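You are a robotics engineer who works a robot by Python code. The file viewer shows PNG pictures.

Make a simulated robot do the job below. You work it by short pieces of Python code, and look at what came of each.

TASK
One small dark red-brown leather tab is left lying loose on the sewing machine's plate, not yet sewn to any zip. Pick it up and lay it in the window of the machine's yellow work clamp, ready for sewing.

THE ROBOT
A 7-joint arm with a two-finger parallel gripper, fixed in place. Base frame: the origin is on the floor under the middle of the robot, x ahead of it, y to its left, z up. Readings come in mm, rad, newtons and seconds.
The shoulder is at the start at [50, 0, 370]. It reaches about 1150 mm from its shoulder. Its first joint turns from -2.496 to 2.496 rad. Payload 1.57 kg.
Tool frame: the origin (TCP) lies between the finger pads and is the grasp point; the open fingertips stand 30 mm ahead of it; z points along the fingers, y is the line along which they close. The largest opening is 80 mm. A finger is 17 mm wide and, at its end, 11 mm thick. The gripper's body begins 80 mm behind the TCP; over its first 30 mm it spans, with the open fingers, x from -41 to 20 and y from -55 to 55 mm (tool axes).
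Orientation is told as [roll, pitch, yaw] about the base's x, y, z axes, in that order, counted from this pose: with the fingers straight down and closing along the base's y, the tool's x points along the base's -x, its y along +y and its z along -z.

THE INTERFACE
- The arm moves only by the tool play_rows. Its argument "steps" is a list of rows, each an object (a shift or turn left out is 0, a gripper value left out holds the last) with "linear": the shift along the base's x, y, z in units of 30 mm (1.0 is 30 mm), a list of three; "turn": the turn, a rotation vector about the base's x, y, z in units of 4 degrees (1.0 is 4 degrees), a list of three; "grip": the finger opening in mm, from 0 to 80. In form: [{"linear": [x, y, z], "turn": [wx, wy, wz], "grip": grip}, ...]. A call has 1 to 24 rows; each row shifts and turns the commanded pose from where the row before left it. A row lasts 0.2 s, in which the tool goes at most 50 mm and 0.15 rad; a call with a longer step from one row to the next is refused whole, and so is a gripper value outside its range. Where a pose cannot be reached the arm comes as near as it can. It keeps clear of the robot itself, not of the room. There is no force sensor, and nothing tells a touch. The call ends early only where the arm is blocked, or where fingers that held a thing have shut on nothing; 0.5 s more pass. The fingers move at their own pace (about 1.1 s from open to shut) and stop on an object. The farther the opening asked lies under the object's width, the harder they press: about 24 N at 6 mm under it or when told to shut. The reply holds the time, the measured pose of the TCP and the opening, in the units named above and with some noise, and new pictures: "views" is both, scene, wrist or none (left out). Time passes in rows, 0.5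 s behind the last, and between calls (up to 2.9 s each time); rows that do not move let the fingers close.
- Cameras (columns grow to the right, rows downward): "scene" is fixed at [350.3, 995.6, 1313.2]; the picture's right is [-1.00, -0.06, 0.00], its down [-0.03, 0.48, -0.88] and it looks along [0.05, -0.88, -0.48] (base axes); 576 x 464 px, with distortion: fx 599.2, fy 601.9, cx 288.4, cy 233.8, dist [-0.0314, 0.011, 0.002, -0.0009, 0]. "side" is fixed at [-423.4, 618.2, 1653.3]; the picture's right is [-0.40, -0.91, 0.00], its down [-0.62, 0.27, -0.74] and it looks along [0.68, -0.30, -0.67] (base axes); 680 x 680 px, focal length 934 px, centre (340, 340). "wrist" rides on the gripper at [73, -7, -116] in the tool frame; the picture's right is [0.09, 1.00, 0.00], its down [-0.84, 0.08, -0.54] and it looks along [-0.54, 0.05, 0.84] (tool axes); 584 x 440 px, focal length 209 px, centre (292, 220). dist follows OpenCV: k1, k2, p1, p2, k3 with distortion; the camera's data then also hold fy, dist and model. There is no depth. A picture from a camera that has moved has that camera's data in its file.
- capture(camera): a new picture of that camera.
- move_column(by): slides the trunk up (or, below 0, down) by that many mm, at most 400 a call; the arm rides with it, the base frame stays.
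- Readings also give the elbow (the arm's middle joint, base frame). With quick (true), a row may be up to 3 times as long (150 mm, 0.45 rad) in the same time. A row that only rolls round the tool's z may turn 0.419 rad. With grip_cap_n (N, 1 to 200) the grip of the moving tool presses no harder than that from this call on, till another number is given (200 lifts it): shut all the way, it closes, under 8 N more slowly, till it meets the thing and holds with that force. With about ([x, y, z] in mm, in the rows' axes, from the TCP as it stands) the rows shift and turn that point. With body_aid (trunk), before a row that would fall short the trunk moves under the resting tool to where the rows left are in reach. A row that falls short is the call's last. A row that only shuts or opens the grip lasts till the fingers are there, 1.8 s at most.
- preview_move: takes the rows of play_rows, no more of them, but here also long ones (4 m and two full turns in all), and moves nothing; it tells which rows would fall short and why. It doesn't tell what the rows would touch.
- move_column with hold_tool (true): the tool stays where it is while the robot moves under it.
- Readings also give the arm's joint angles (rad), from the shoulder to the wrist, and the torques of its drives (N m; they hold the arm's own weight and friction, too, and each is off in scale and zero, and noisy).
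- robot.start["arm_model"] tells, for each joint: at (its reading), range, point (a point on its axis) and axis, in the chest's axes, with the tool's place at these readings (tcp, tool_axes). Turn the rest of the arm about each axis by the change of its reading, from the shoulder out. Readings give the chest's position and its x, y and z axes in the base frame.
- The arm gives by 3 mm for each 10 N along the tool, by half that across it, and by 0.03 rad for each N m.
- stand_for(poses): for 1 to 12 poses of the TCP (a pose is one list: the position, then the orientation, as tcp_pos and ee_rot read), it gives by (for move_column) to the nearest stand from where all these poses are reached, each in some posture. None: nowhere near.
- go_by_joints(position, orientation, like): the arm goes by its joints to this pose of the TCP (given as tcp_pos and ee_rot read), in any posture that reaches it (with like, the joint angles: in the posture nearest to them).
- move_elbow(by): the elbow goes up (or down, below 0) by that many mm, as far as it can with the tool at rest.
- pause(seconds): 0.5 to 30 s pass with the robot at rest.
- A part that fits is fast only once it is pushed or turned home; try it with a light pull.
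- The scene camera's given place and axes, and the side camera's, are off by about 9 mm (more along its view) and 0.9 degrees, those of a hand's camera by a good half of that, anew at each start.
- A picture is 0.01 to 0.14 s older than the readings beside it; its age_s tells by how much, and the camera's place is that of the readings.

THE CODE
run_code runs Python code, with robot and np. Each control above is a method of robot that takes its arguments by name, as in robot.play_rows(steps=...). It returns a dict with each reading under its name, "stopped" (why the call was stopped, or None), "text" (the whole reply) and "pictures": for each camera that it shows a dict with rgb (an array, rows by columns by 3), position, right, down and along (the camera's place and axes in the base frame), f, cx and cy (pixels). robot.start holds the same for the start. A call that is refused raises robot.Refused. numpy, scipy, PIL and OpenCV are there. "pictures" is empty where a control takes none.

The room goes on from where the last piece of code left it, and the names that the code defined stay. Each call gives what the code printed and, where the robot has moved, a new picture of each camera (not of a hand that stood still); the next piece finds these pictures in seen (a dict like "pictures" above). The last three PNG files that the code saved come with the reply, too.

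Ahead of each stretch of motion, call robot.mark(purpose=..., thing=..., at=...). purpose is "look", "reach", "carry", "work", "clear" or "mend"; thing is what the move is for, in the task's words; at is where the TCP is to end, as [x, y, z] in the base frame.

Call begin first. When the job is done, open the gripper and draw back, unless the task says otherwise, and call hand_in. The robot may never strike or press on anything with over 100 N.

Request:
begin()

```text
The code runs in /workdir/runs/start0.
time: 0.0
tcp_pos: [93.0, 344.6, 736.6]
ee_rot: [-0.002, -0.003, -0.002]
gripper_width: 80.2
joint angles: [-1.592, -0.016, 0.072, 0.316, -0.154, 0.639, 1.545]
joint torques: [0.13, -7.87, -1.66, -5.64, 0.03, 0.08, 0.06]
elbow: [84.9, 102.5, 987.4]
trunk travel left (down, up): [-90.0, 120.0]
chest position: [-0.1, 0.8, 454.9]
chest axes: [[1.0, 0.0, 0.0004], [0.0, 1.0, -0.0021], [-0.0004, 0.0021, 1.0]]
at 0 s; pictures: scene, wrist, side
```

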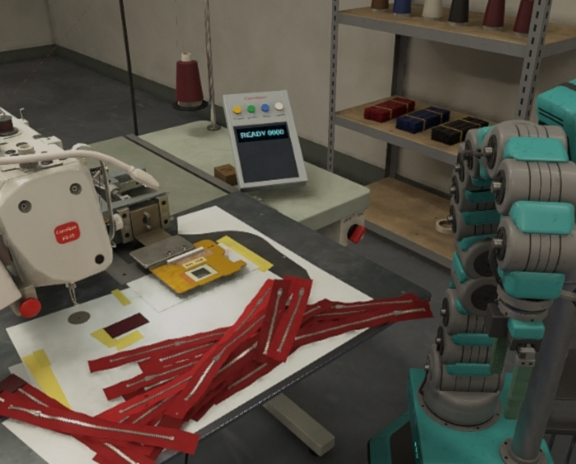

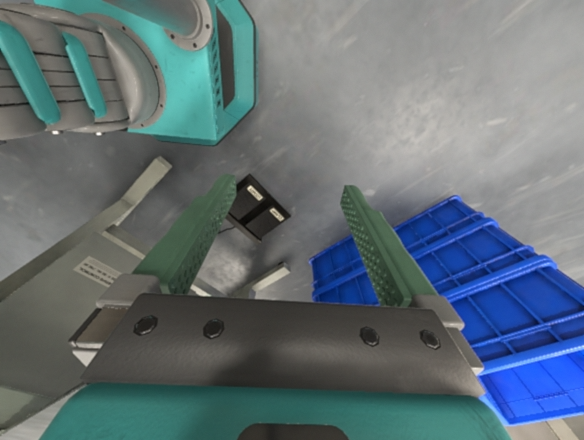

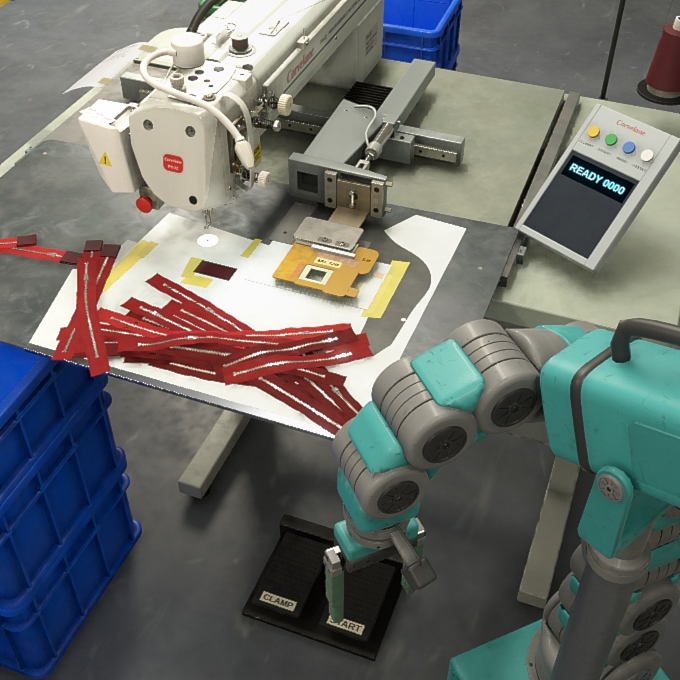

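```python
from PIL import Image
import cv2
print(robot.start.keys())
print(robot.start['arm_model'])
P=robot.start['pictures']
for k,v in P.items():
    print(k,{a:b for a,b in v.items() if a!='rgb'})
def crop(p,box,s,name):
    im=Image.fromarray(p['rgb']).crop(box); im=im.resize((im.width*s,im.height*s),Image.BICUBIC); im.save(name)
crop(P['scene'],(60,200,290,380),5,'a.png')
crop(P['side'],(170,190,420,340),5,'b.png')
```

```text
dict_keys(['stopped', 'text', 'time', 'tcp_pos', 'ee_rot', 'gripper_width', 'joint angles', 'joint torques', 'elbow', 'trunk travel left (down, up)', 'chest position', 'chest axes', 'pictures', 'arm_model'])
{'at': [-1.59157, -0.01484, 0.07173, 0.3159, -0.15307, 0.63931, 1.54531], 'range': [[-2.46091, 2.46091], [-0.41888, 0.64577], [-0.62832, 0.62832], [-0.29671, 0.64577], [-2.86234, 2.86234], [-0.68068, 0.68068], [-3.00197, 3.00197]], 'point': [[50.2, -0.8, -84.8], [50.3, -4.4, 144.1], [55.7, -11.0, 287.7], [87.8, 101.8, 531.2], [89.5, 169.3, 555.9], [93.9, 340.7, 499.4], [93.9, 340.9, 439.4]], 'axis': [[-0.0004, 0.0021, -1.0], [-2.9994, -0.0623, 0.0012], [-0.0415, 1.9974, 0.0931], [-3.9573, -0.1089, 0.5727], [0.0238, 0.939, 0.3432], [-2.999, 0.0762, -0.0002], [0.0002, 0.0031, -1.0]], 'slides': [False, False, False, False, False, False, False], 'tcp': [93.9, 341.4, 284.4], 'tool_axes': [[-1.0, -0.0001, -0.0002], [-0.0001, 1.0, 0.0031], [0.0002, 0.0031, -1.0]]}
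scene {'position': array([ 350.3,  995.6, 1313.2]), 'right': array([-0.9982, -0.0592,  0.    ]), 'down': array([-0.0284,  0.4793, -0.8772]), 'along': array([ 0.052 , -0.8757, -0.4801]), 'f': 599.2, 'cx': 288.4, 'cy': 233.8, 'fy': 601.9, 'dist': array([-0.0314,  0.011 ,  0.002 , -0.0009,  0.    ]), 'model': 'radial', 'age_s': 0.108}
wrist {'position': array([ 20.5, 338.7, 853.4]), 'right': array([-9.000e-02,  9.959e-01,  2.000e-04]), 'down': array([0.8364, 0.0754, 0.5428]), 'along': array([ 0.5406,  0.0491, -0.8399]), 'f': 208.6, 'cx': 292.0, 'cy': 220.0, 'age_s': 0.037}
side {'position': array([-423.4,  618.2, 1653.3]), 'right': array([-0.4048, -0.9144,  0.    ]), 'down': array([-0.6159,  0.2726, -0.7391]), 'along': array([ 0.6759, -0.2992, -0.6736]), 'f': 934.1, 'cx': 340.0, 'cy': 340.0, 'age_s': 0.097}
at 0 s; pictures: a.png, b.png
```

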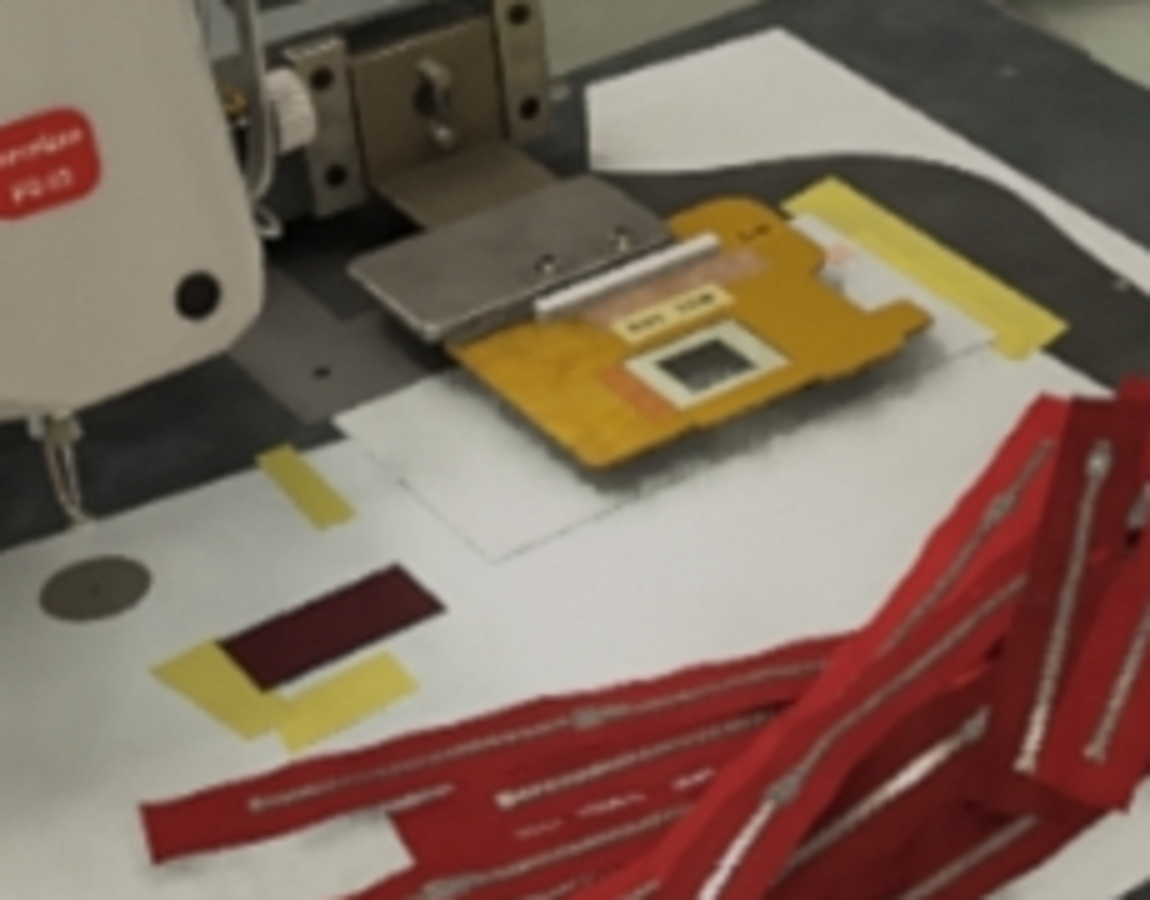

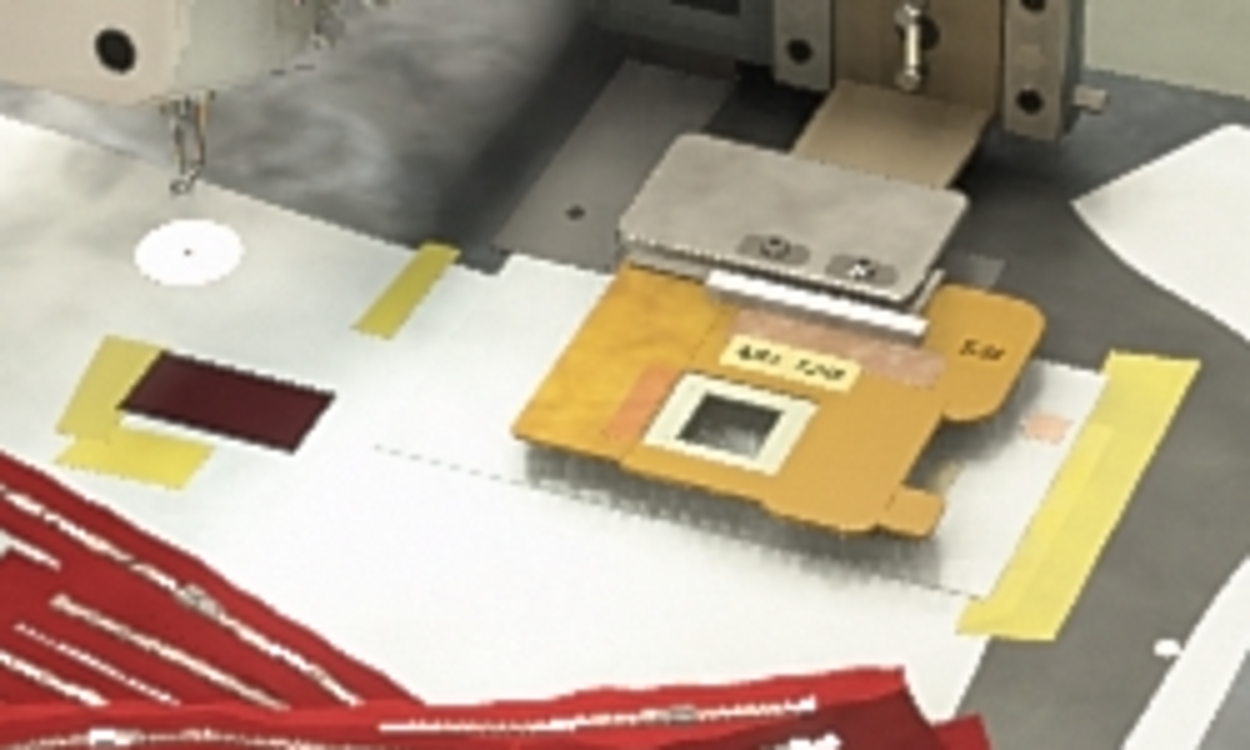

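```python
def ray(p,uv):
    u,v=uv
    fx=p['f']; fy=p.get('fy',fx)
    if 'dist' in p:
        K=np.array([[fx,0,p['cx']],[0,fy,p['cy']],[0,0,1]])
        x,y=cv2.undistortPoints(np.array([[[u,v]]],float),K,np.array(p['dist'])).ravel()
    else: x=(u-p['cx'])/fx; y=(v-p['cy'])/fy
    d=np.array(p['along'])+x*np.array(p['right'])+y*np.array(p['down'])
    return np.array(p['position'],float),d/np.linalg.norm(d)
def tri(rs):
    A=np.zeros((3,3));b=np.zeros(3)
    for o,d in rs:
        M=np.eye(3)-np.outer(d,d);A+=M;b+=M@o
    X=np.linalg.solve(A,b)
    return X,[round(np.linalg.norm(np.cross(X-o,d)),1) for o,d in rs]
def onz(p,uv,z):
    o,d=ray(p,uv); return o+d*(z-o[2])/d[2]
def proj(p,X):
    d=np.array(X,float)-p['position']; x=d@p['right']/(d@p['along']); y=d@p['down']/(d@p['along'])
    if 'dist' in p:
        k1,k2,p1,p2,k3=p['dist']; r=x*x+y*y; s=1+k1*r+k2*r*r
        x,y=x*s+2*p1*x*y+p2*(r+2*x*x), y*s+p1*(r+2*y*y)+2*p2*x*y
    return np.array([p['cx']+p['f']*x,p['cy']+p.get('fy',p['f'])*y])
A=lambda x,y:(60+x/5-.5,200+y/5-.5)
B=lambda x,y:(170+x/5-.5,190+y/5-.5)
pts={'tab1':(A(217,641),B(163,350)),'tab2':(A(398,563),B(336,392)),'tab3':(A(446,608),B(295,452)),'tab4':(A(264,692),B(117,408)),
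'win1':(A(656,364),B(704,391)),'win2':(A(718,335),B(783,410)),'win3':(A(757,367),B(757,459)),'win4':(A(692,395),B(677,437)),
'fr1':(A(624,363),B(686,372)),'fr2':(A(732,319),B(819,404)),'fr3':(A(791,363),B(775,474)),'fr4':(A(683,409),B(642,441)),
'needlehole':(A(95,589),B(188,252)),'clampcorner':(A(590,467),B(512,434)),'tapeA':(A(1069,325),B(1053,639)),'tapeB':(A(832,177),B(1200,361)),
'hole':(A(321,372),B(575,212)),'screw1':(A(546,265),B(773,246)),'screw2':(A(621,239),B(861,269)),'sheetcorner':(A(497,561),B(375,447)),'headscrew':(A(197,295),B(116,50)),'foot':(A(80,520),B(180,187)),
'tapeC':(A(150,670),B(107,336)),'tapeD':(A(417,687),B(181,489))}
W={}
for k,(a,b) in pts.items():
    X,e=tri([ray(P['scene'],a),ray(P['side'],b)]); W[k]=X; print(k,X.round(1),e)
for n in ['tab','win','fr']:
    print(n,[np.linalg.norm(W[f'{n}{i}']-W[f'{n}{i%4+1}']).round(1) for i in range(1,5)], np.mean([W[f'{n}{i}'] for i in range(1,5)],0))
# average multiple captures
def avg(cam,n=8):
    L=[robot.capture(camera=cam)['pictures'][cam] for i in range(n)]
    p=dict(L[-1]); p['rgb']=np.mean([l['rgb'] for l in L],0).round().astype(np.uint8)
    for k in ['position','right','down','along']: p[k]=np.mean([l[k] for l in L],0)
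    return p
S0=avg('scene');D0=avg('side')
crop(S0,(140,230,270,310),9,'a.png');crop(D0,(265,230,395,310),9,'b.png');crop(D0,(0,0,420,420),3,'c.png')
```

```text
tab1 [639.4 366.9 824.1] [np.float64(6.3), np.float64(6.3)]
tab2 [601.5 327.4 823. ] [np.float64(6.6), np.float64(6.6)]
tab3 [582.6 346.3 821.8] [np.float64(5.9), np.float64(5.9)]
tab4 [620.1 386.9 823.5] [np.float64(6.0), np.float64(6.0)]
win1 [546.9 235.7 832.7] [np.float64(7.1), np.float64(7.1)]
win2 [531.1 218.1 832.2] [np.float64(6.6), np.float64(6.6)]
win3 [516.6 232.3 830. ] [np.float64(6.5), np.float64(6.5)]
win4 [533.2 249.7 830.8] [np.float64(6.8), np.float64(6.8)]
fr1 [556.3 237.3 833.5] [np.float64(6.9), np.float64(6.9)]
fr2 [528.7 208.1 832.3] [np.float64(7.0), np.float64(7.0)]
fr3 [506.4 231.3 831.4] [np.float64(6.8), np.float64(6.8)]
fr4 [533.7 260.  832.5] [np.float64(6.7), np.float64(6.7)]
needlehole [681.1 345.8 824.2] [np.float64(6.8), np.float64(6.8)]
clampcorner [554.3 290.9 831.2] [np.float64(5.8), np.float64(5.8)]
tapeA [425.7 184.1 818.6] [np.float64(6.5), np.float64(6.5)]
tapeB [515.7  93.5 820.4] [np.float64(7.6), np.float64(7.6)]
hole [652.  233.9 824.8] [np.float64(7.2), np.float64(7.2)]
screw1 [589.3 196.  842.8] [np.float64(7.4), np.float64(7.4)]
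screw2 [569.7 176.8 841.8] [np.float64(7.5), np.float64(7.5)]
sheetcorner [573.8 325.5 823. ] [np.float64(6.2), np.float64(6.2)]
headscrew [626.1 372.3 936.1] [np.float64(7.0), np.float64(7.0)]
foot [681.4 345.7 847.3] [np.float64(6.9), np.float64(6.9)]
tapeC [653.4 379.5 823.5] [np.float64(6.2), np.float64(6.2)]
tapeD [581.  380.6 821.4] [np.float64(5.4), np.float64(5.4)]
tab [np.float64(54.8), np.float64(26.7), np.float64(55.2), np.float64(27.8)] [610.90182899 356.88180354 823.09590616]
win [np.float64(23.7), np.float64(20.4), np.float64(24.1), np.float64(19.6)] [531.9452552  233.94509207 831.41628542]
fr [np.float64(40.1), np.float64(32.2), np.float64(39.7), np.float64(32.0)] [531.27536763 234.15774752 832.43665607]
at 0 s; pictures: a.png, b.png, c.png
```

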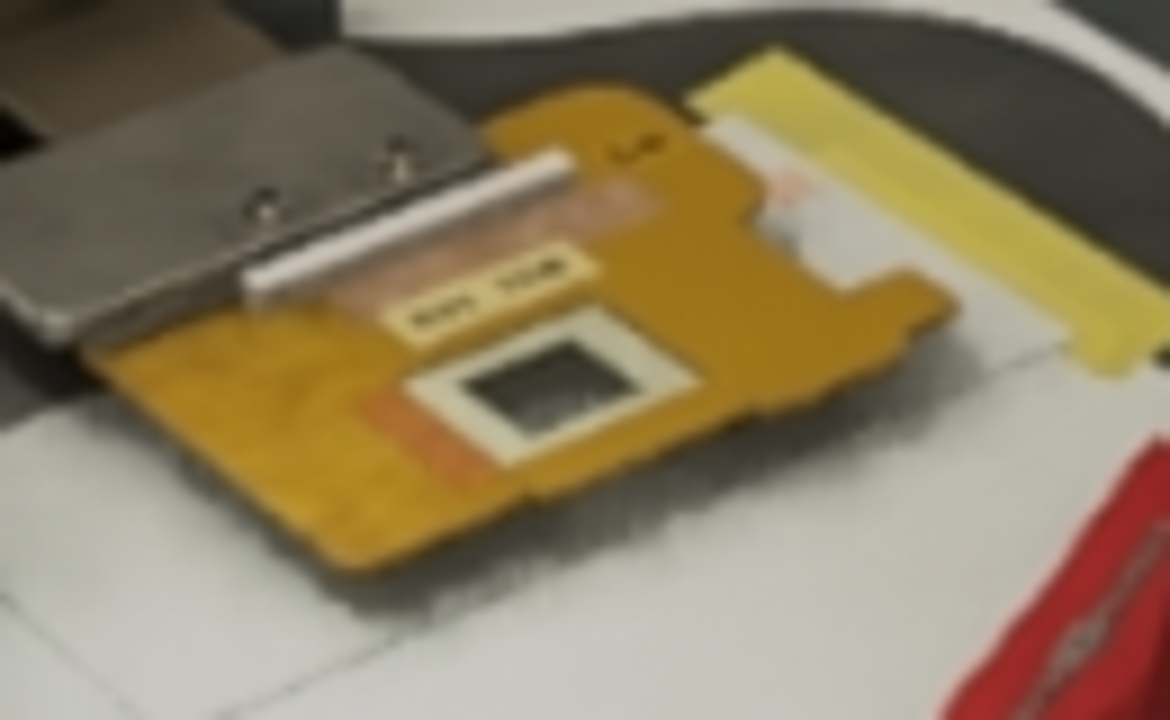

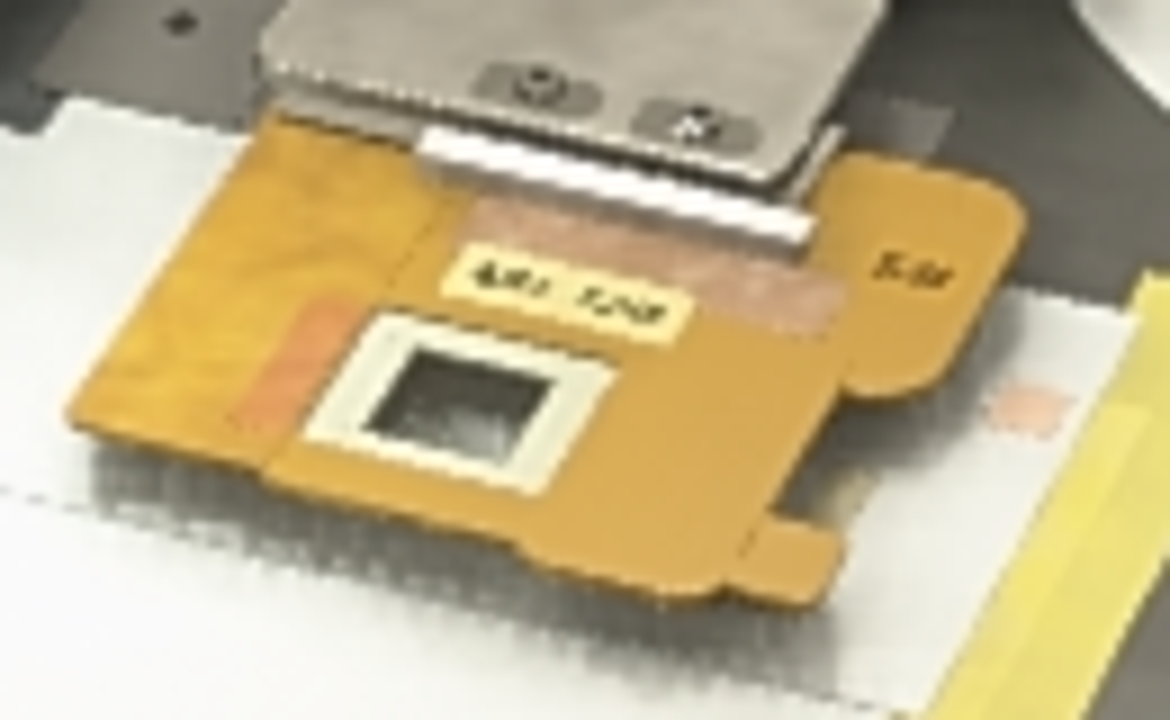

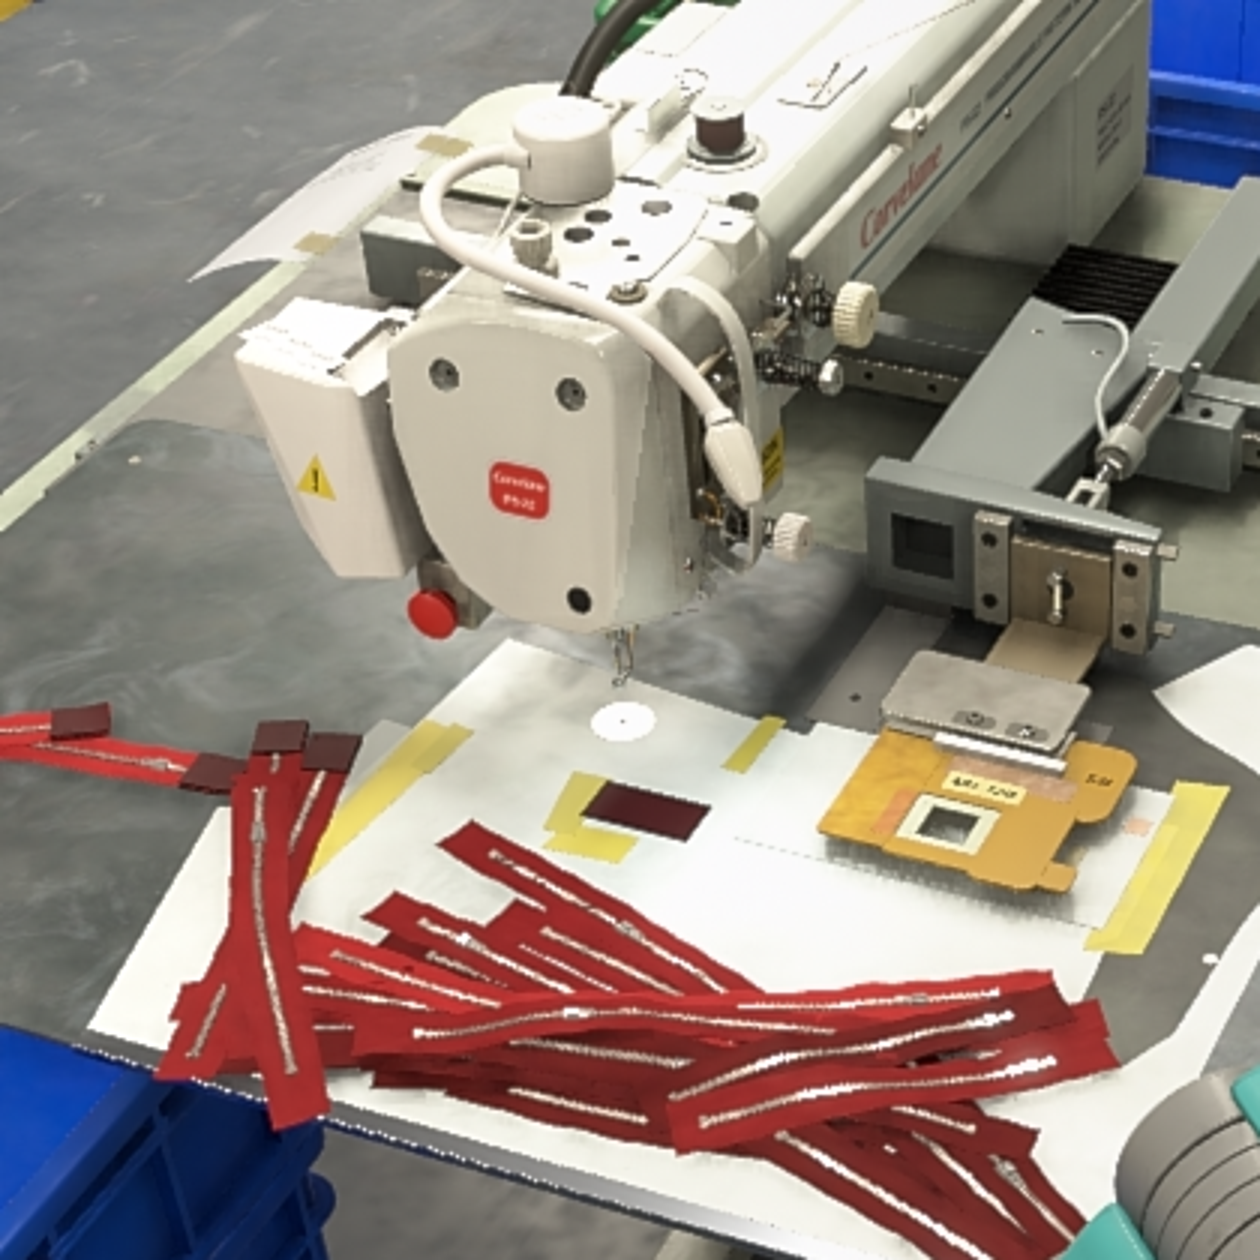

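```python
crop(S0,(0,100,200,330),5,'a.png');crop(D0,(300,450,460,640),6,'b.png');crop(S0,(460,230,576,440),5,'c.png')
```

```text
at 0 s; pictures: a.png, b.png, c.png
```

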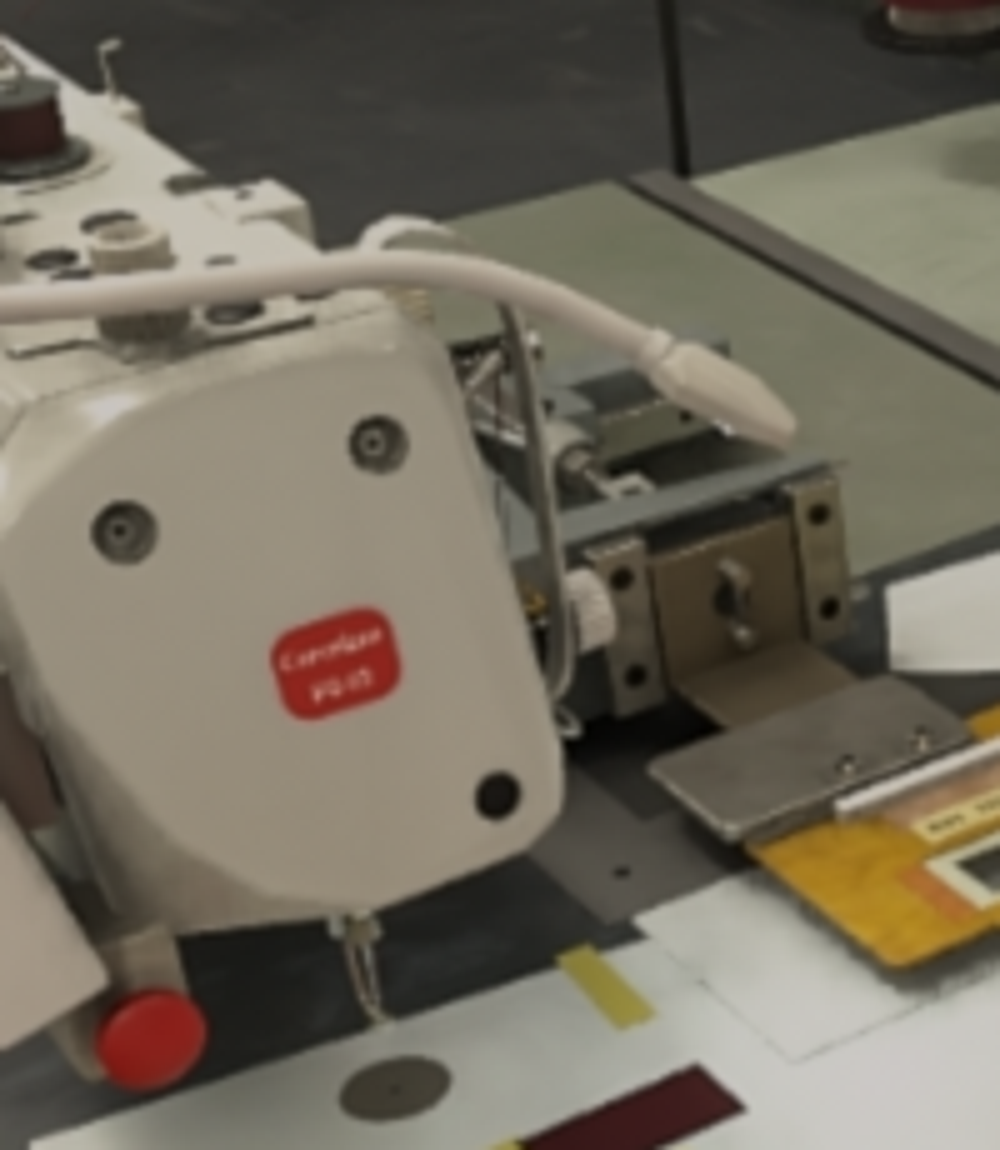

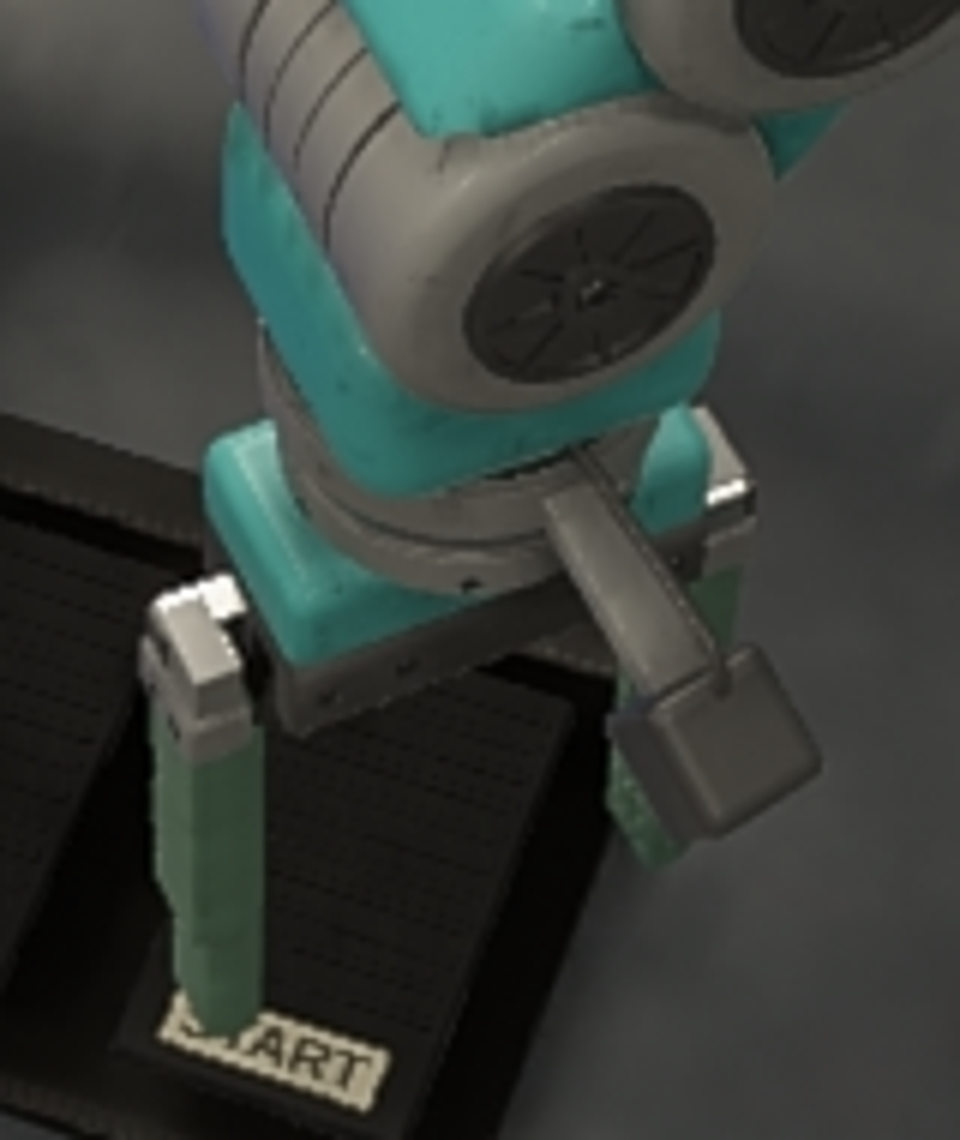

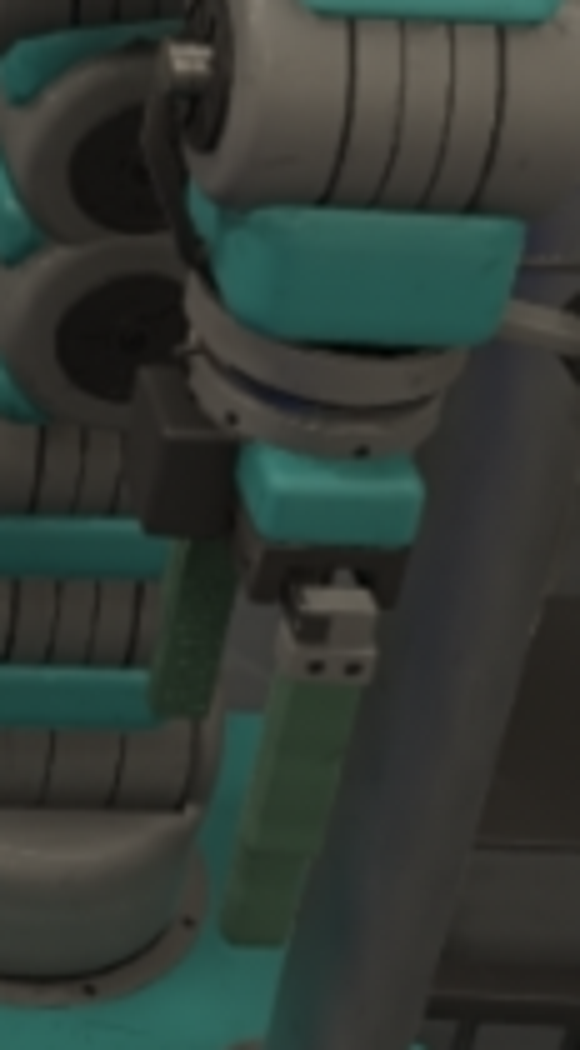

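```python
W0=avg('wrist')
crop(D0,(110,20,310,240),5,'d.png');crop(W0,(110,150,470,330),4,'e.png')
R0=[robot.capture(camera='wrist') for i in range(10)]
print(R0[0].keys())
print(R0[0]['text'])
print(np.array([r['pictures']['wrist']['position'] for r in R0]))
```

```text
dict_keys(['stopped', 'text', 'taken', 'pictures'])
taken
[[ 20.5 338.7 853.4]
 [ 20.5 338.7 853.4]
 [ 20.5 338.7 853.4]
 [ 20.5 338.7 853.4]
 [ 20.5 338.7 853.4]
 [ 20.5 338.7 853.4]
 [ 20.5 338.7 853.4]
 [ 20.5 338.7 853.4]
 [ 20.5 338.7 853.4]
 [ 20.5 338.7 853.4]]
at 0 s; pictures: d.png, e.png
```

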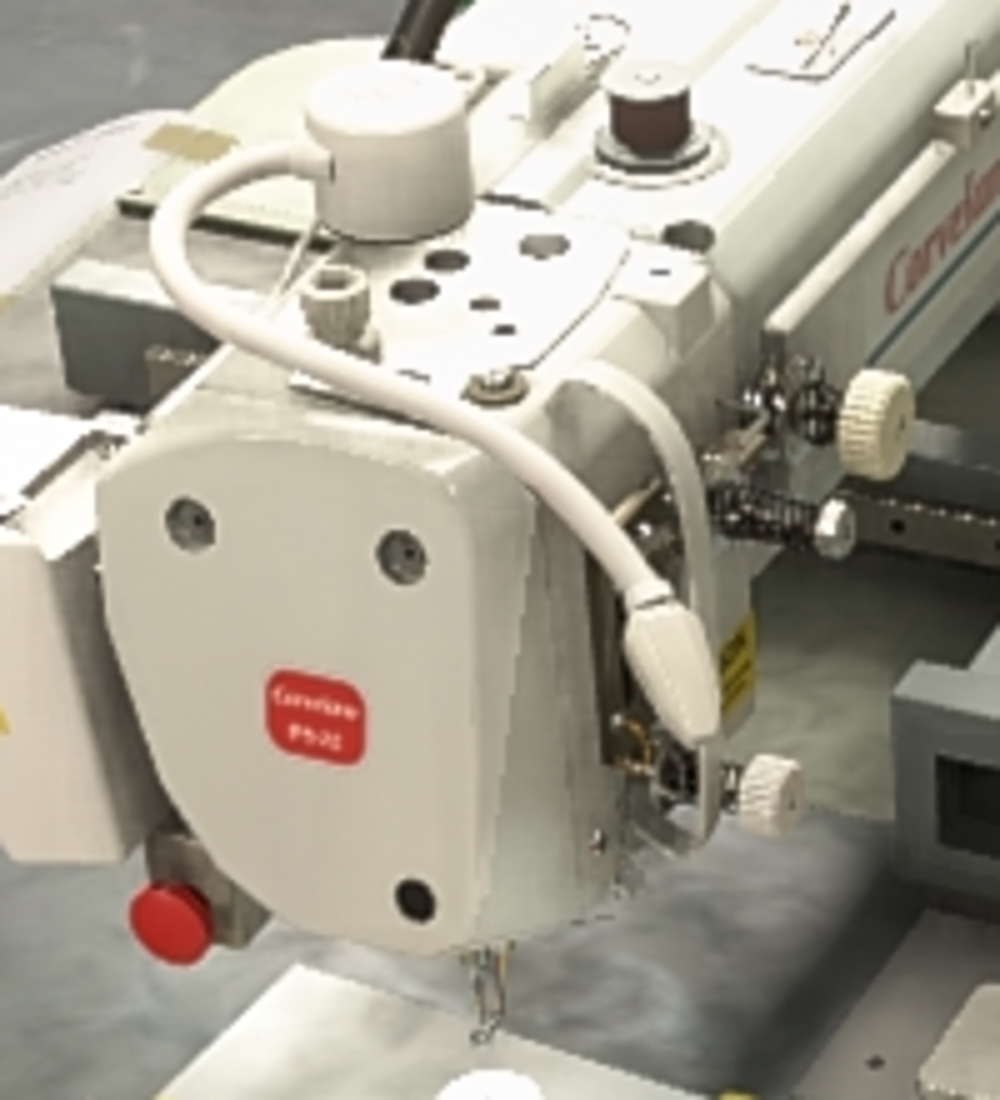

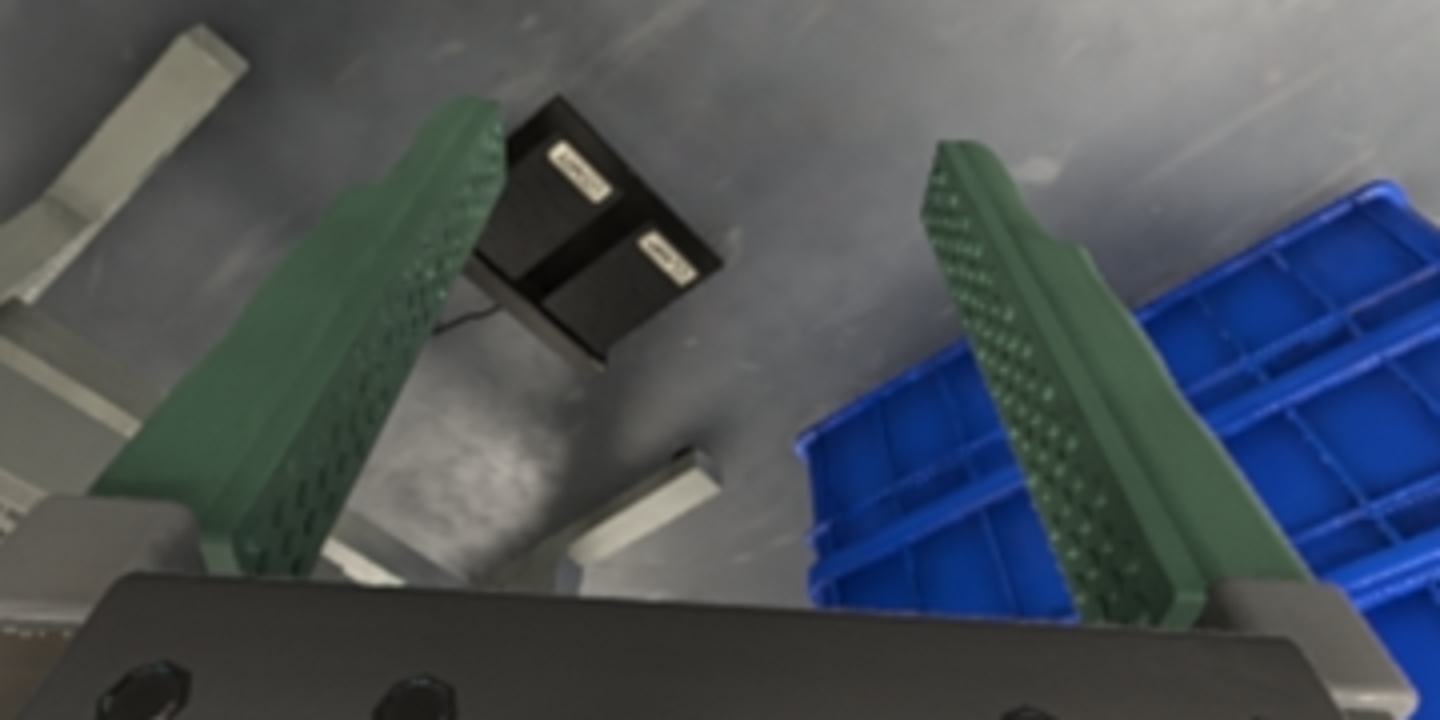

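```python
from scipy.spatial.transform import Rotation as Rot
A2=lambda x,y:(0+x/5-.5,100+y/5-.5)
B2=lambda x,y:(110+x/5-.5,20+y/5-.5)
pts.update({'scrL':(A2(124,532),B2(190,523)),'scrR':(A2(378,443),B2(402,556)),'logo':(A2(335,663),B2(315,718)),'lampneck':(A2(655,352),B2(648,595)),'lamptip':(A2(788,432),B2(700,738)),
'knob':(A2(590,608),B2(772,795)),'estop':(A2(152,1041),B2(171,924)),'headBR':(A2(545,835),B2(465,940)),'headTR':(A2(425,335),B2(462,485)),'guardtop':(A2(400,225),B2(590,372)),'guardbot':(A2(560,700),B2(700,840))})
for k,(a,b) in pts.items():
    X,e=tri([ray(P['scene'],a),ray(P['side'],b)]); W[k]=X
tc=np.mean([W[f'tab{i}'] for i in range(1,5)],0)
U=np.array([.695,.719,0]);V=np.array([.719,-.695,0])
for k,X in W.items(): print(k,X.round(0),'uvz',np.array([(X-tc)@U,(X-tc)@V,(X-tc)[2]]).round(0), tri([ray(P['scene'],pts[k][0]),ray(P['side'],pts[k][1])])[1][0])
R00=np.diag([-1,1,-1.])
def Rof(e): return Rot.from_euler('xyz',e).as_matrix()@R00
def eof(R): return Rot.from_matrix(R@R00).as_euler('xyz')
p0=np.array(robot.start['tcp_pos']);Rs=Rof(robot.start['ee_rot'])
for s in (1,-1):
  for x in (8.5,-8.5):
    for y in (40,51):
      X=p0+Rs@np.array([x,s*y,30])
      print(x,s*y,'scene',((proj(P['scene'],X)+.5-[460,230])*5).round(),'side',((proj(P['side'],X)+.5-[300,450])*6).round(),'wrist',((proj(P['wrist'],X)+.5-[110,150])*4).round())
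crop(D0,(160,460,440,680),4,'a.png')
crop(W0,(140,150,320,290),7,'b.png')
```

```text
tab1 [639. 367. 824.] uvz [27. 14.  1.] 6.3
tab2 [601. 327. 823.] uvz [-28.  14.  -0.] 6.6
tab3 [583. 346. 822.] uvz [-27. -13.  -1.] 5.9
tab4 [620. 387. 823.] uvz [ 28. -14.   0.] 6.0
win1 [547. 236. 833.] uvz [-132.   38.   10.] 7.1
win2 [531. 218. 832.] uvz [-155.   39.    9.] 6.6
win3 [517. 232. 830.] uvz [-155.   19.    7.] 6.5
win4 [533. 250. 831.] uvz [-131.   19.    8.] 6.8
fr1 [556. 237. 834.] uvz [-124.   44.   10.] 6.9
fr2 [529. 208. 832.] uvz [-164.   44.    9.] 7.0
fr3 [506. 231. 831.] uvz [-163.   12.    8.] 6.8
fr4 [534. 260. 833.] uvz [-123.   12.    9.] 6.7
needlehole [681. 346. 824.] uvz [41. 58.  1.] 6.8
clampcorner [554. 291. 831.] uvz [-87.   5.   8.] 5.8
tapeA [426. 184. 819.] uvz [-253.  -13.   -5.] 6.5
tapeB [516.  93. 820.] uvz [-256.  115.   -3.] 7.6
hole [652. 234. 825.] uvz [-60. 115.   2.] 7.2
screw1 [589. 196. 843.] uvz [-131.   96.   20.] 7.4
screw2 [570. 177. 842.] uvz [-158.   96.   19.] 7.5
sheetcorner [574. 325. 823.] uvz [-48.  -5.  -0.] 6.2
headscrew [626. 372. 936.] uvz [ 22.   0. 113.] 7.0
foot [681. 346. 847.] uvz [41. 59. 24.] 6.9
tapeC [653. 379. 823.] uvz [46. 15.  0.] 6.2
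tapeD [581. 381. 821.] uvz [ -4. -38.  -2.] 5.4
scrL [ 689.  405. 1024.] uvz [ 89.  23. 201.] 8.3
scrR [ 647.  359. 1026.] uvz [ 26.  24. 203.] 8.0
logo [654. 386. 980.] uvz [ 51.  10. 157.] 7.3
lampneck [ 594.  310. 1030.] uvz [-46.  20. 207.] 8.5
lamptip [ 561.  309. 1007.] uvz [-69.  -2. 184.] 7.1
knob [637. 265. 934.] uvz [-47.  83. 111.] 8.3
estop [699. 426. 898.] uvz [111.  15.  75.] 7.4
headBR [621. 362. 921.] uvz [11.  3. 98.] 9.4
headTR [ 637.  343. 1047.] uvz [  9.  29. 224.] 8.2
guardtop [ 658.  300. 1059.] uvz [ -8.  73. 236.] 8.8
guardbot [642. 286. 918.] uvz [-29.  72.  95.] 10.8
8.5 40 scene [248. 932.] side [ 286. 1066.] wrist [937. 164.]
8.5 51 scene [259. 962.] side [ 232. 1088.] wrist [994. 169.]
-8.5 40 scene [185. 929.] side [249. 992.] wrist [919. 241.]
-8.5 51 scene [195. 959.] side [ 196. 1013.] wrist [972. 245.]
8.5 -40 scene [179. 730.] side [666. 914.] wrist [517. 129.]
8.5 -51 scene [170. 704.] side [717. 894.] wrist [458. 124.]
-8.5 -40 scene [121. 727.] side [627. 844.] wrist [521. 209.]
-8.5 -51 scene [113. 702.] side [677. 824.] wrist [465. 205.]
at 0 s; pictures: a.png, b.png
```

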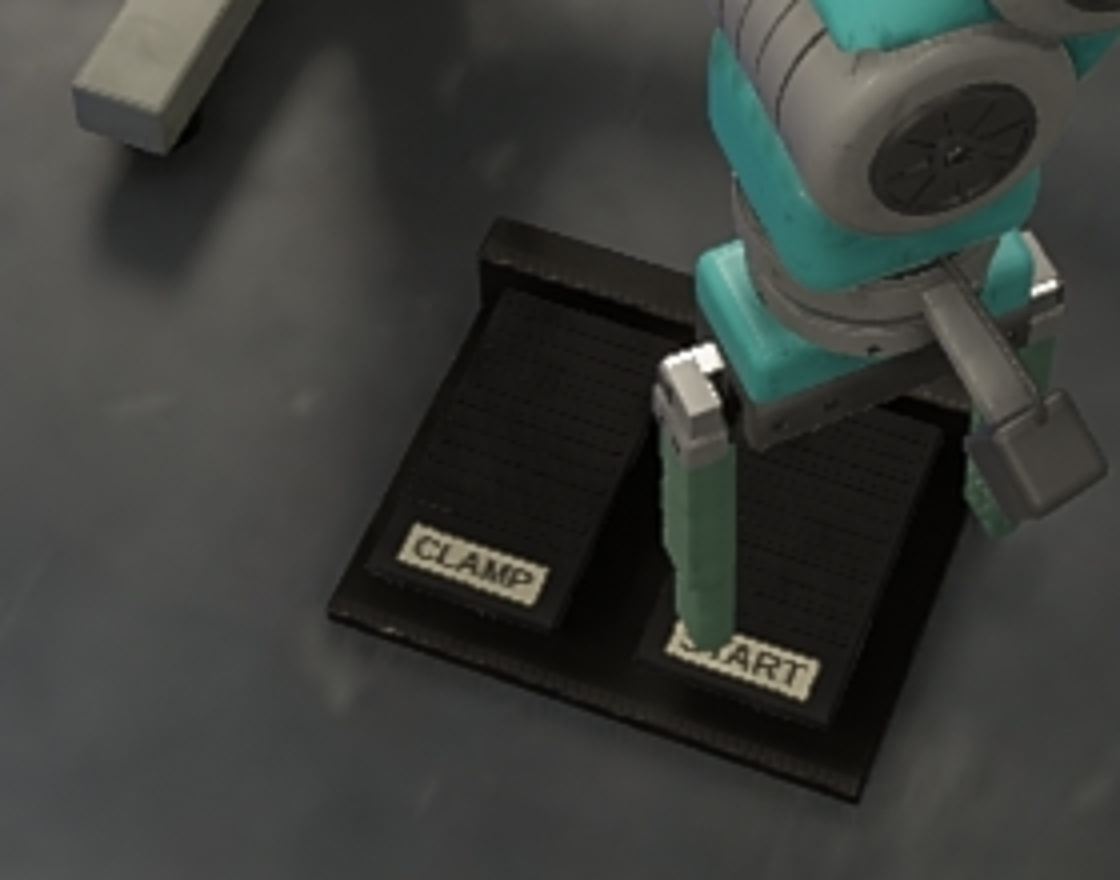

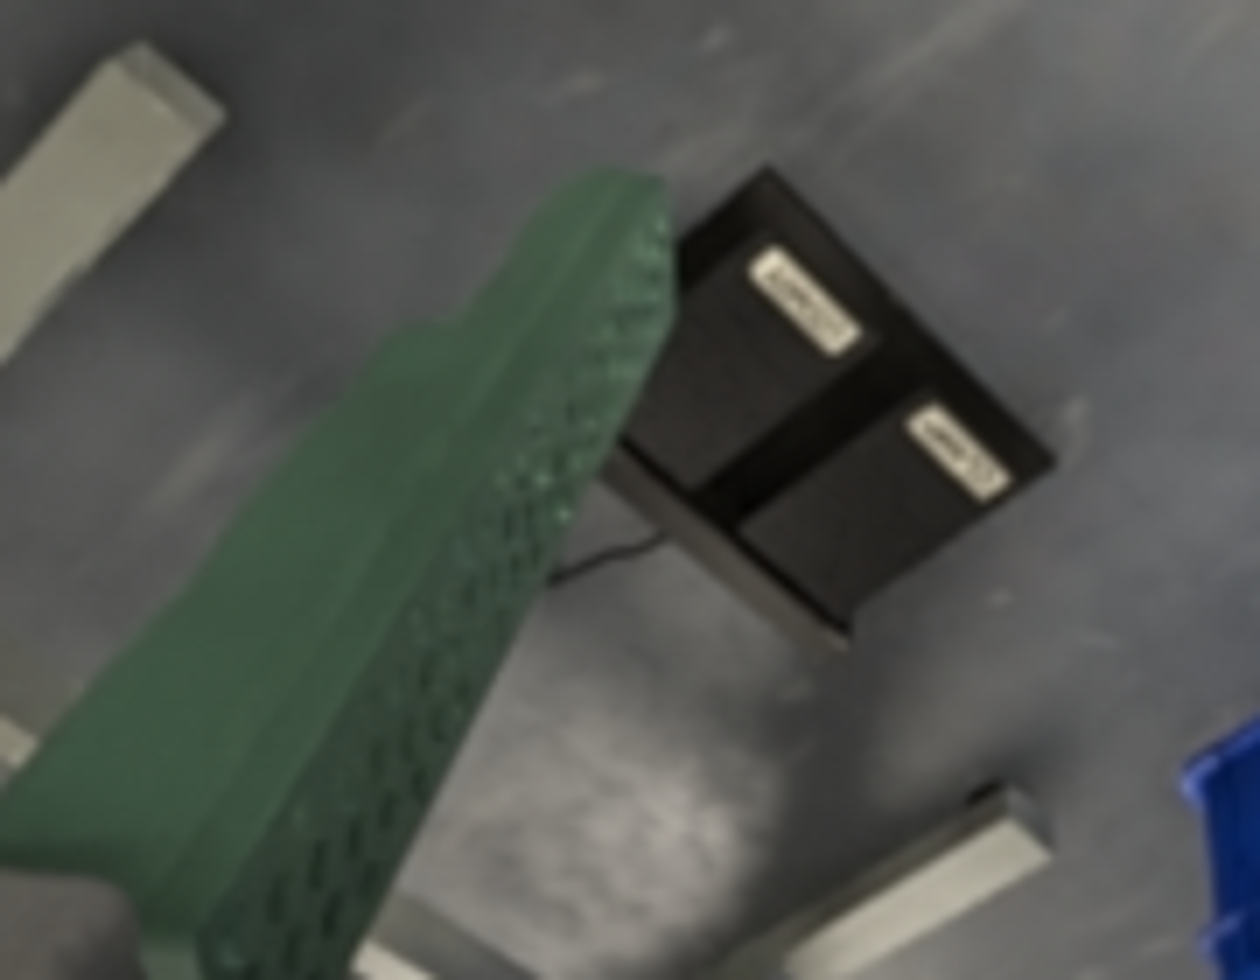

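```python
def uv(X): return np.array([(X-tc)@U,(X-tc)@V,(X-tc)[2]])
for n,q in {'zipend':(431,316),'zipend2':(420,295),'edge1':(380,332),'edge2':(200,440),'edge3':(385,285),'zipfront':(196,455),'ziptop':(290,278)}.items():
    X=onz(P['scene'],q,825);print(n,X.round(),uv(X).round())
for n,(a,b) in {'panelTL':((222,95),(601,100)),'panelBL':((241,188),(515,226)),'panelBR':((307,180),(594,270)),'bracketTR':((168,192),(388,177))}.items():
    X,e=tri([ray(P['scene'],a),ray(P['side'],b)]);print(n,X.round(),uv(X).round(),e)
print('start',uv(p0))
Z=np.array([0,0,1.])
def Rtool(t,U=U):
    U=U/np.linalg.norm(U)
    t=np.radians(t); z=np.sin(t)*U-np.cos(t)*Z; x=-np.cos(t)*U-np.sin(t)*Z
    return np.array([x,np.cross(z,x),z]).T
def rows_from(ps,Rs_,grips=None):
    out=[]
    for i in range(1,len(ps)):
        r={'linear':((ps[i]-ps[i-1])/30).tolist(),'turn':(np.degrees(Rot.from_matrix(Rs_[i]@Rs_[i-1].T).as_rotvec())/4).tolist()}
        if grips is not None and grips[i] is not None: r['grip']=float(grips[i])
        out.append(r)
    return out
def bez(C,s):
    C=[np.array(c,float) for c in C]
    while len(C)>1: C=[a*(1-s)+b*s for a,b in zip(C[:-1],C[1:])]
    return C[0]
def path(C,Ra,Rb,n,ease=0.6):
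    ss=np.linspace(0,1,400); q=np.array([bez(C,s) for s in ss]); L=np.r_[0,np.cumsum(np.linalg.norm(np.diff(q,axis=0),axis=1))]
    t=np.linspace(0,1,n+1); t=(1-ease)*t+ease*(3*t*t-2*t**3)
    ps=[bez(C,np.interp(a*L[-1],L,ss)) for a in t]
    w=Rot.from_matrix(Rb@Ra.T).as_rotvec()
    return ps,[Rot.from_rotvec(w*a).as_matrix()@Ra for a in t]
Rg=Rtool(45)
corner=np.array([8.5,0,30])
pg=tc-Rg@corner
wc=np.mean([W[f'fr{i}'] for i in range(1,5)],0)
pw=wc-Rg@corner
p1=pg-190*U+0*V+85*Z
print(pg,pw,p1,eof(Rg))
print(robot.stand_for(poses=[list(p)+list(eof(Rg)) for p in (pg,pw,p1)])['text'])
for t in (25,35,45):
    ps,RR=path([p0,p0+[0,0,220],p1-120*U-60*V+40*Z,p1],Rs,Rtool(t),20)
    print(t,robot.preview_move(steps=rows_from(ps,RR))['text'])
```

```text
zipend [196. 325. 825.] [-312. -276.    2.]
zipend2 [204. 275. 825.] [-341. -236.    2.]
edge1 [268. 364. 825.] [-233. -252.    2.]
edge2 [469. 557. 825.] [  45. -241.    2.]
edge3 [252. 252. 825.] [-324. -185.    2.]
zipfront [469. 576. 825.] [  59. -254.    2.]
ziptop [393. 242. 825.] [-234.  -77.    2.]
panelTL [ 570. -245.  973.] [-461.  388.  150.] [np.float64(11.7), np.float64(11.7)]
panelBL [513. -81. 832.] [-383.  233.    9.] [np.float64(9.8), np.float64(9.8)]
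panelBR [ 383. -131.  829.] [-510.  175.    6.] [np.float64(7.7), np.float64(7.7)]
bracketTR [614.  83. 898.] [-195.  193.   75.] [np.float64(11.9), np.float64(11.9)]
start [-368.7723879  -363.83556158  -86.49590616]
[600.33581195 345.95091685 850.31951724] [520.70935059 223.22686082 859.66026715] [468.28581195 209.34091685 935.31951724] [ 5.55111512e-17 -7.85398163e-01  8.02369660e-01]
by: 100.0
25 would fall short: row 3, 4, 5, 6, 7, 8, 9, 10, 11 (row 3: the arm would meet the robot's body; short by 18.0 mm and 0.035 rad; the last pose is in reach with the trunk moved by 50.0 mm; with body_aid the robot looks for a place from which the rows are in reach)
35 would fall short: row 2, 3, 4, 5, 6, 7, 8, 9, 10 (row 2: the arm would meet the robot's body; short by 8.0 mm and 0.017 rad; another posture of the arm reaches the last pose; with body_aid the robot looks for a place from which the rows are in reach)
45 would fall short: row 2, 3, 4, 5, 6, 7, 8, 9, 10 (row 2: the arm would meet the robot's body; short by 8.0 mm and 0.017 rad; another posture of the arm reaches the last pose; with body_aid the robot looks for a place from which the rows are in reach)
at 0 s; pictures: scene, wrist, side
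```

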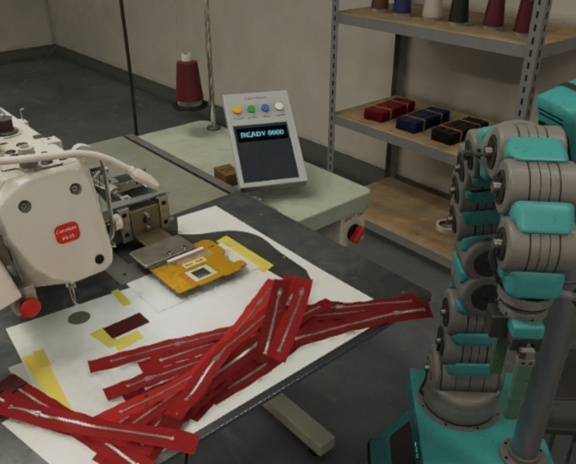

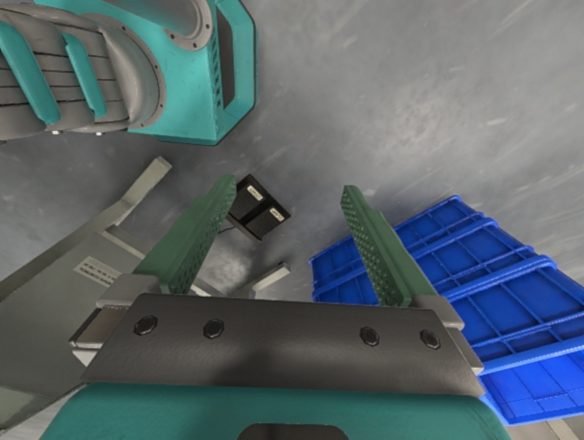

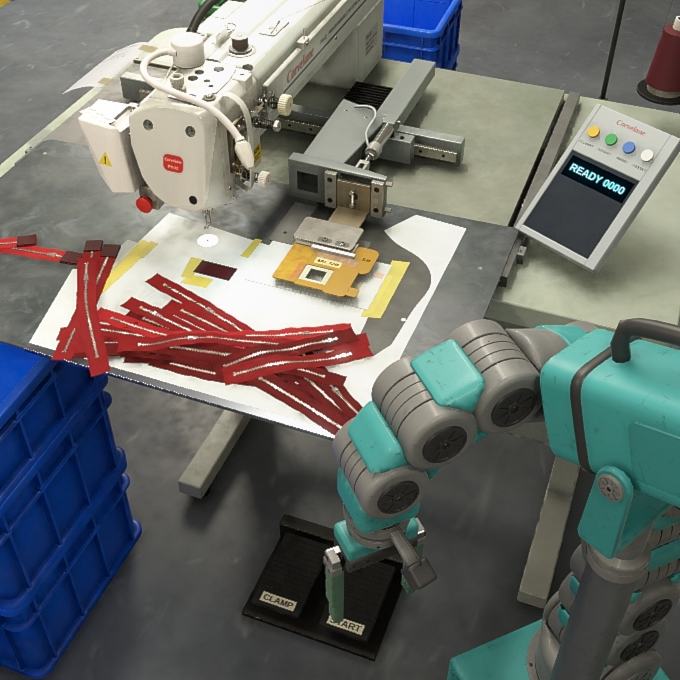

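```python
def sf(poses): return robot.stand_for(poses=[[float(a) for a in list(p)+list(eof(R))] for p,R in poses])['text']
for nm,D in (('A',U),('B',V)):
  for t in (30,40,45,50):
    R=Rtool(t,D); g=tc-R@corner; w=wc-R@corner
    print(nm,t,[sf([(p,R)]) for p in (g,w,w+40*Z,g-190*U+85*Z,g-100*U+50*Z)])
for t in (0,15,25):
    R=Rtool(t)
    print(t,[sf([(tc+u*U+v*V+z*Z,R)]) for u,v,z in ((-170,0,110),(-170,-80,110),(-200,-150,130),(-250,-250,130))])
```

```text
A 30 ['by: 100.0', 'by: 100.0', 'by: 100.0', 'by: 100.0', 'by: 100.0']
A 40 ['by: 100.0', 'by: 100.0', 'by: 100.0', 'by: 100.0', 'by: 100.0']
A 45 ['by: 100.0', 'by: 0.0', 'by: 100.0', 'by: 100.0', 'by: 100.0']
A 50 ['by: 100.0', 'by: 0.0', 'by: 100.0', 'by: 100.0', 'by: 100.0']
B 30 ['by: None', 'by: 100.0', 'by: None', 'by: None', 'by: None']
B 40 ['by: None', 'by: 100.0', 'by: 100.0', 'by: None', 'by: None']
B 45 ['by: None', 'by: 100.0', 'by: 100.0', 'by: 100.0', 'by: 100.0']
B 50 ['by: None', 'by: 100.0', 'by: 100.0', 'by: 100.0', 'by: 100.0']
0 ['by: None', 'by: None', 'by: None', 'by: None']
15 ['by: None', 'by: 100.0', 'by: None', 'by: None']
25 ['by: 100.0', 'by: 100.0', 'by: 100.0', 'by: 100.0']
at 0 s; pictures: scene, wrist, side
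```

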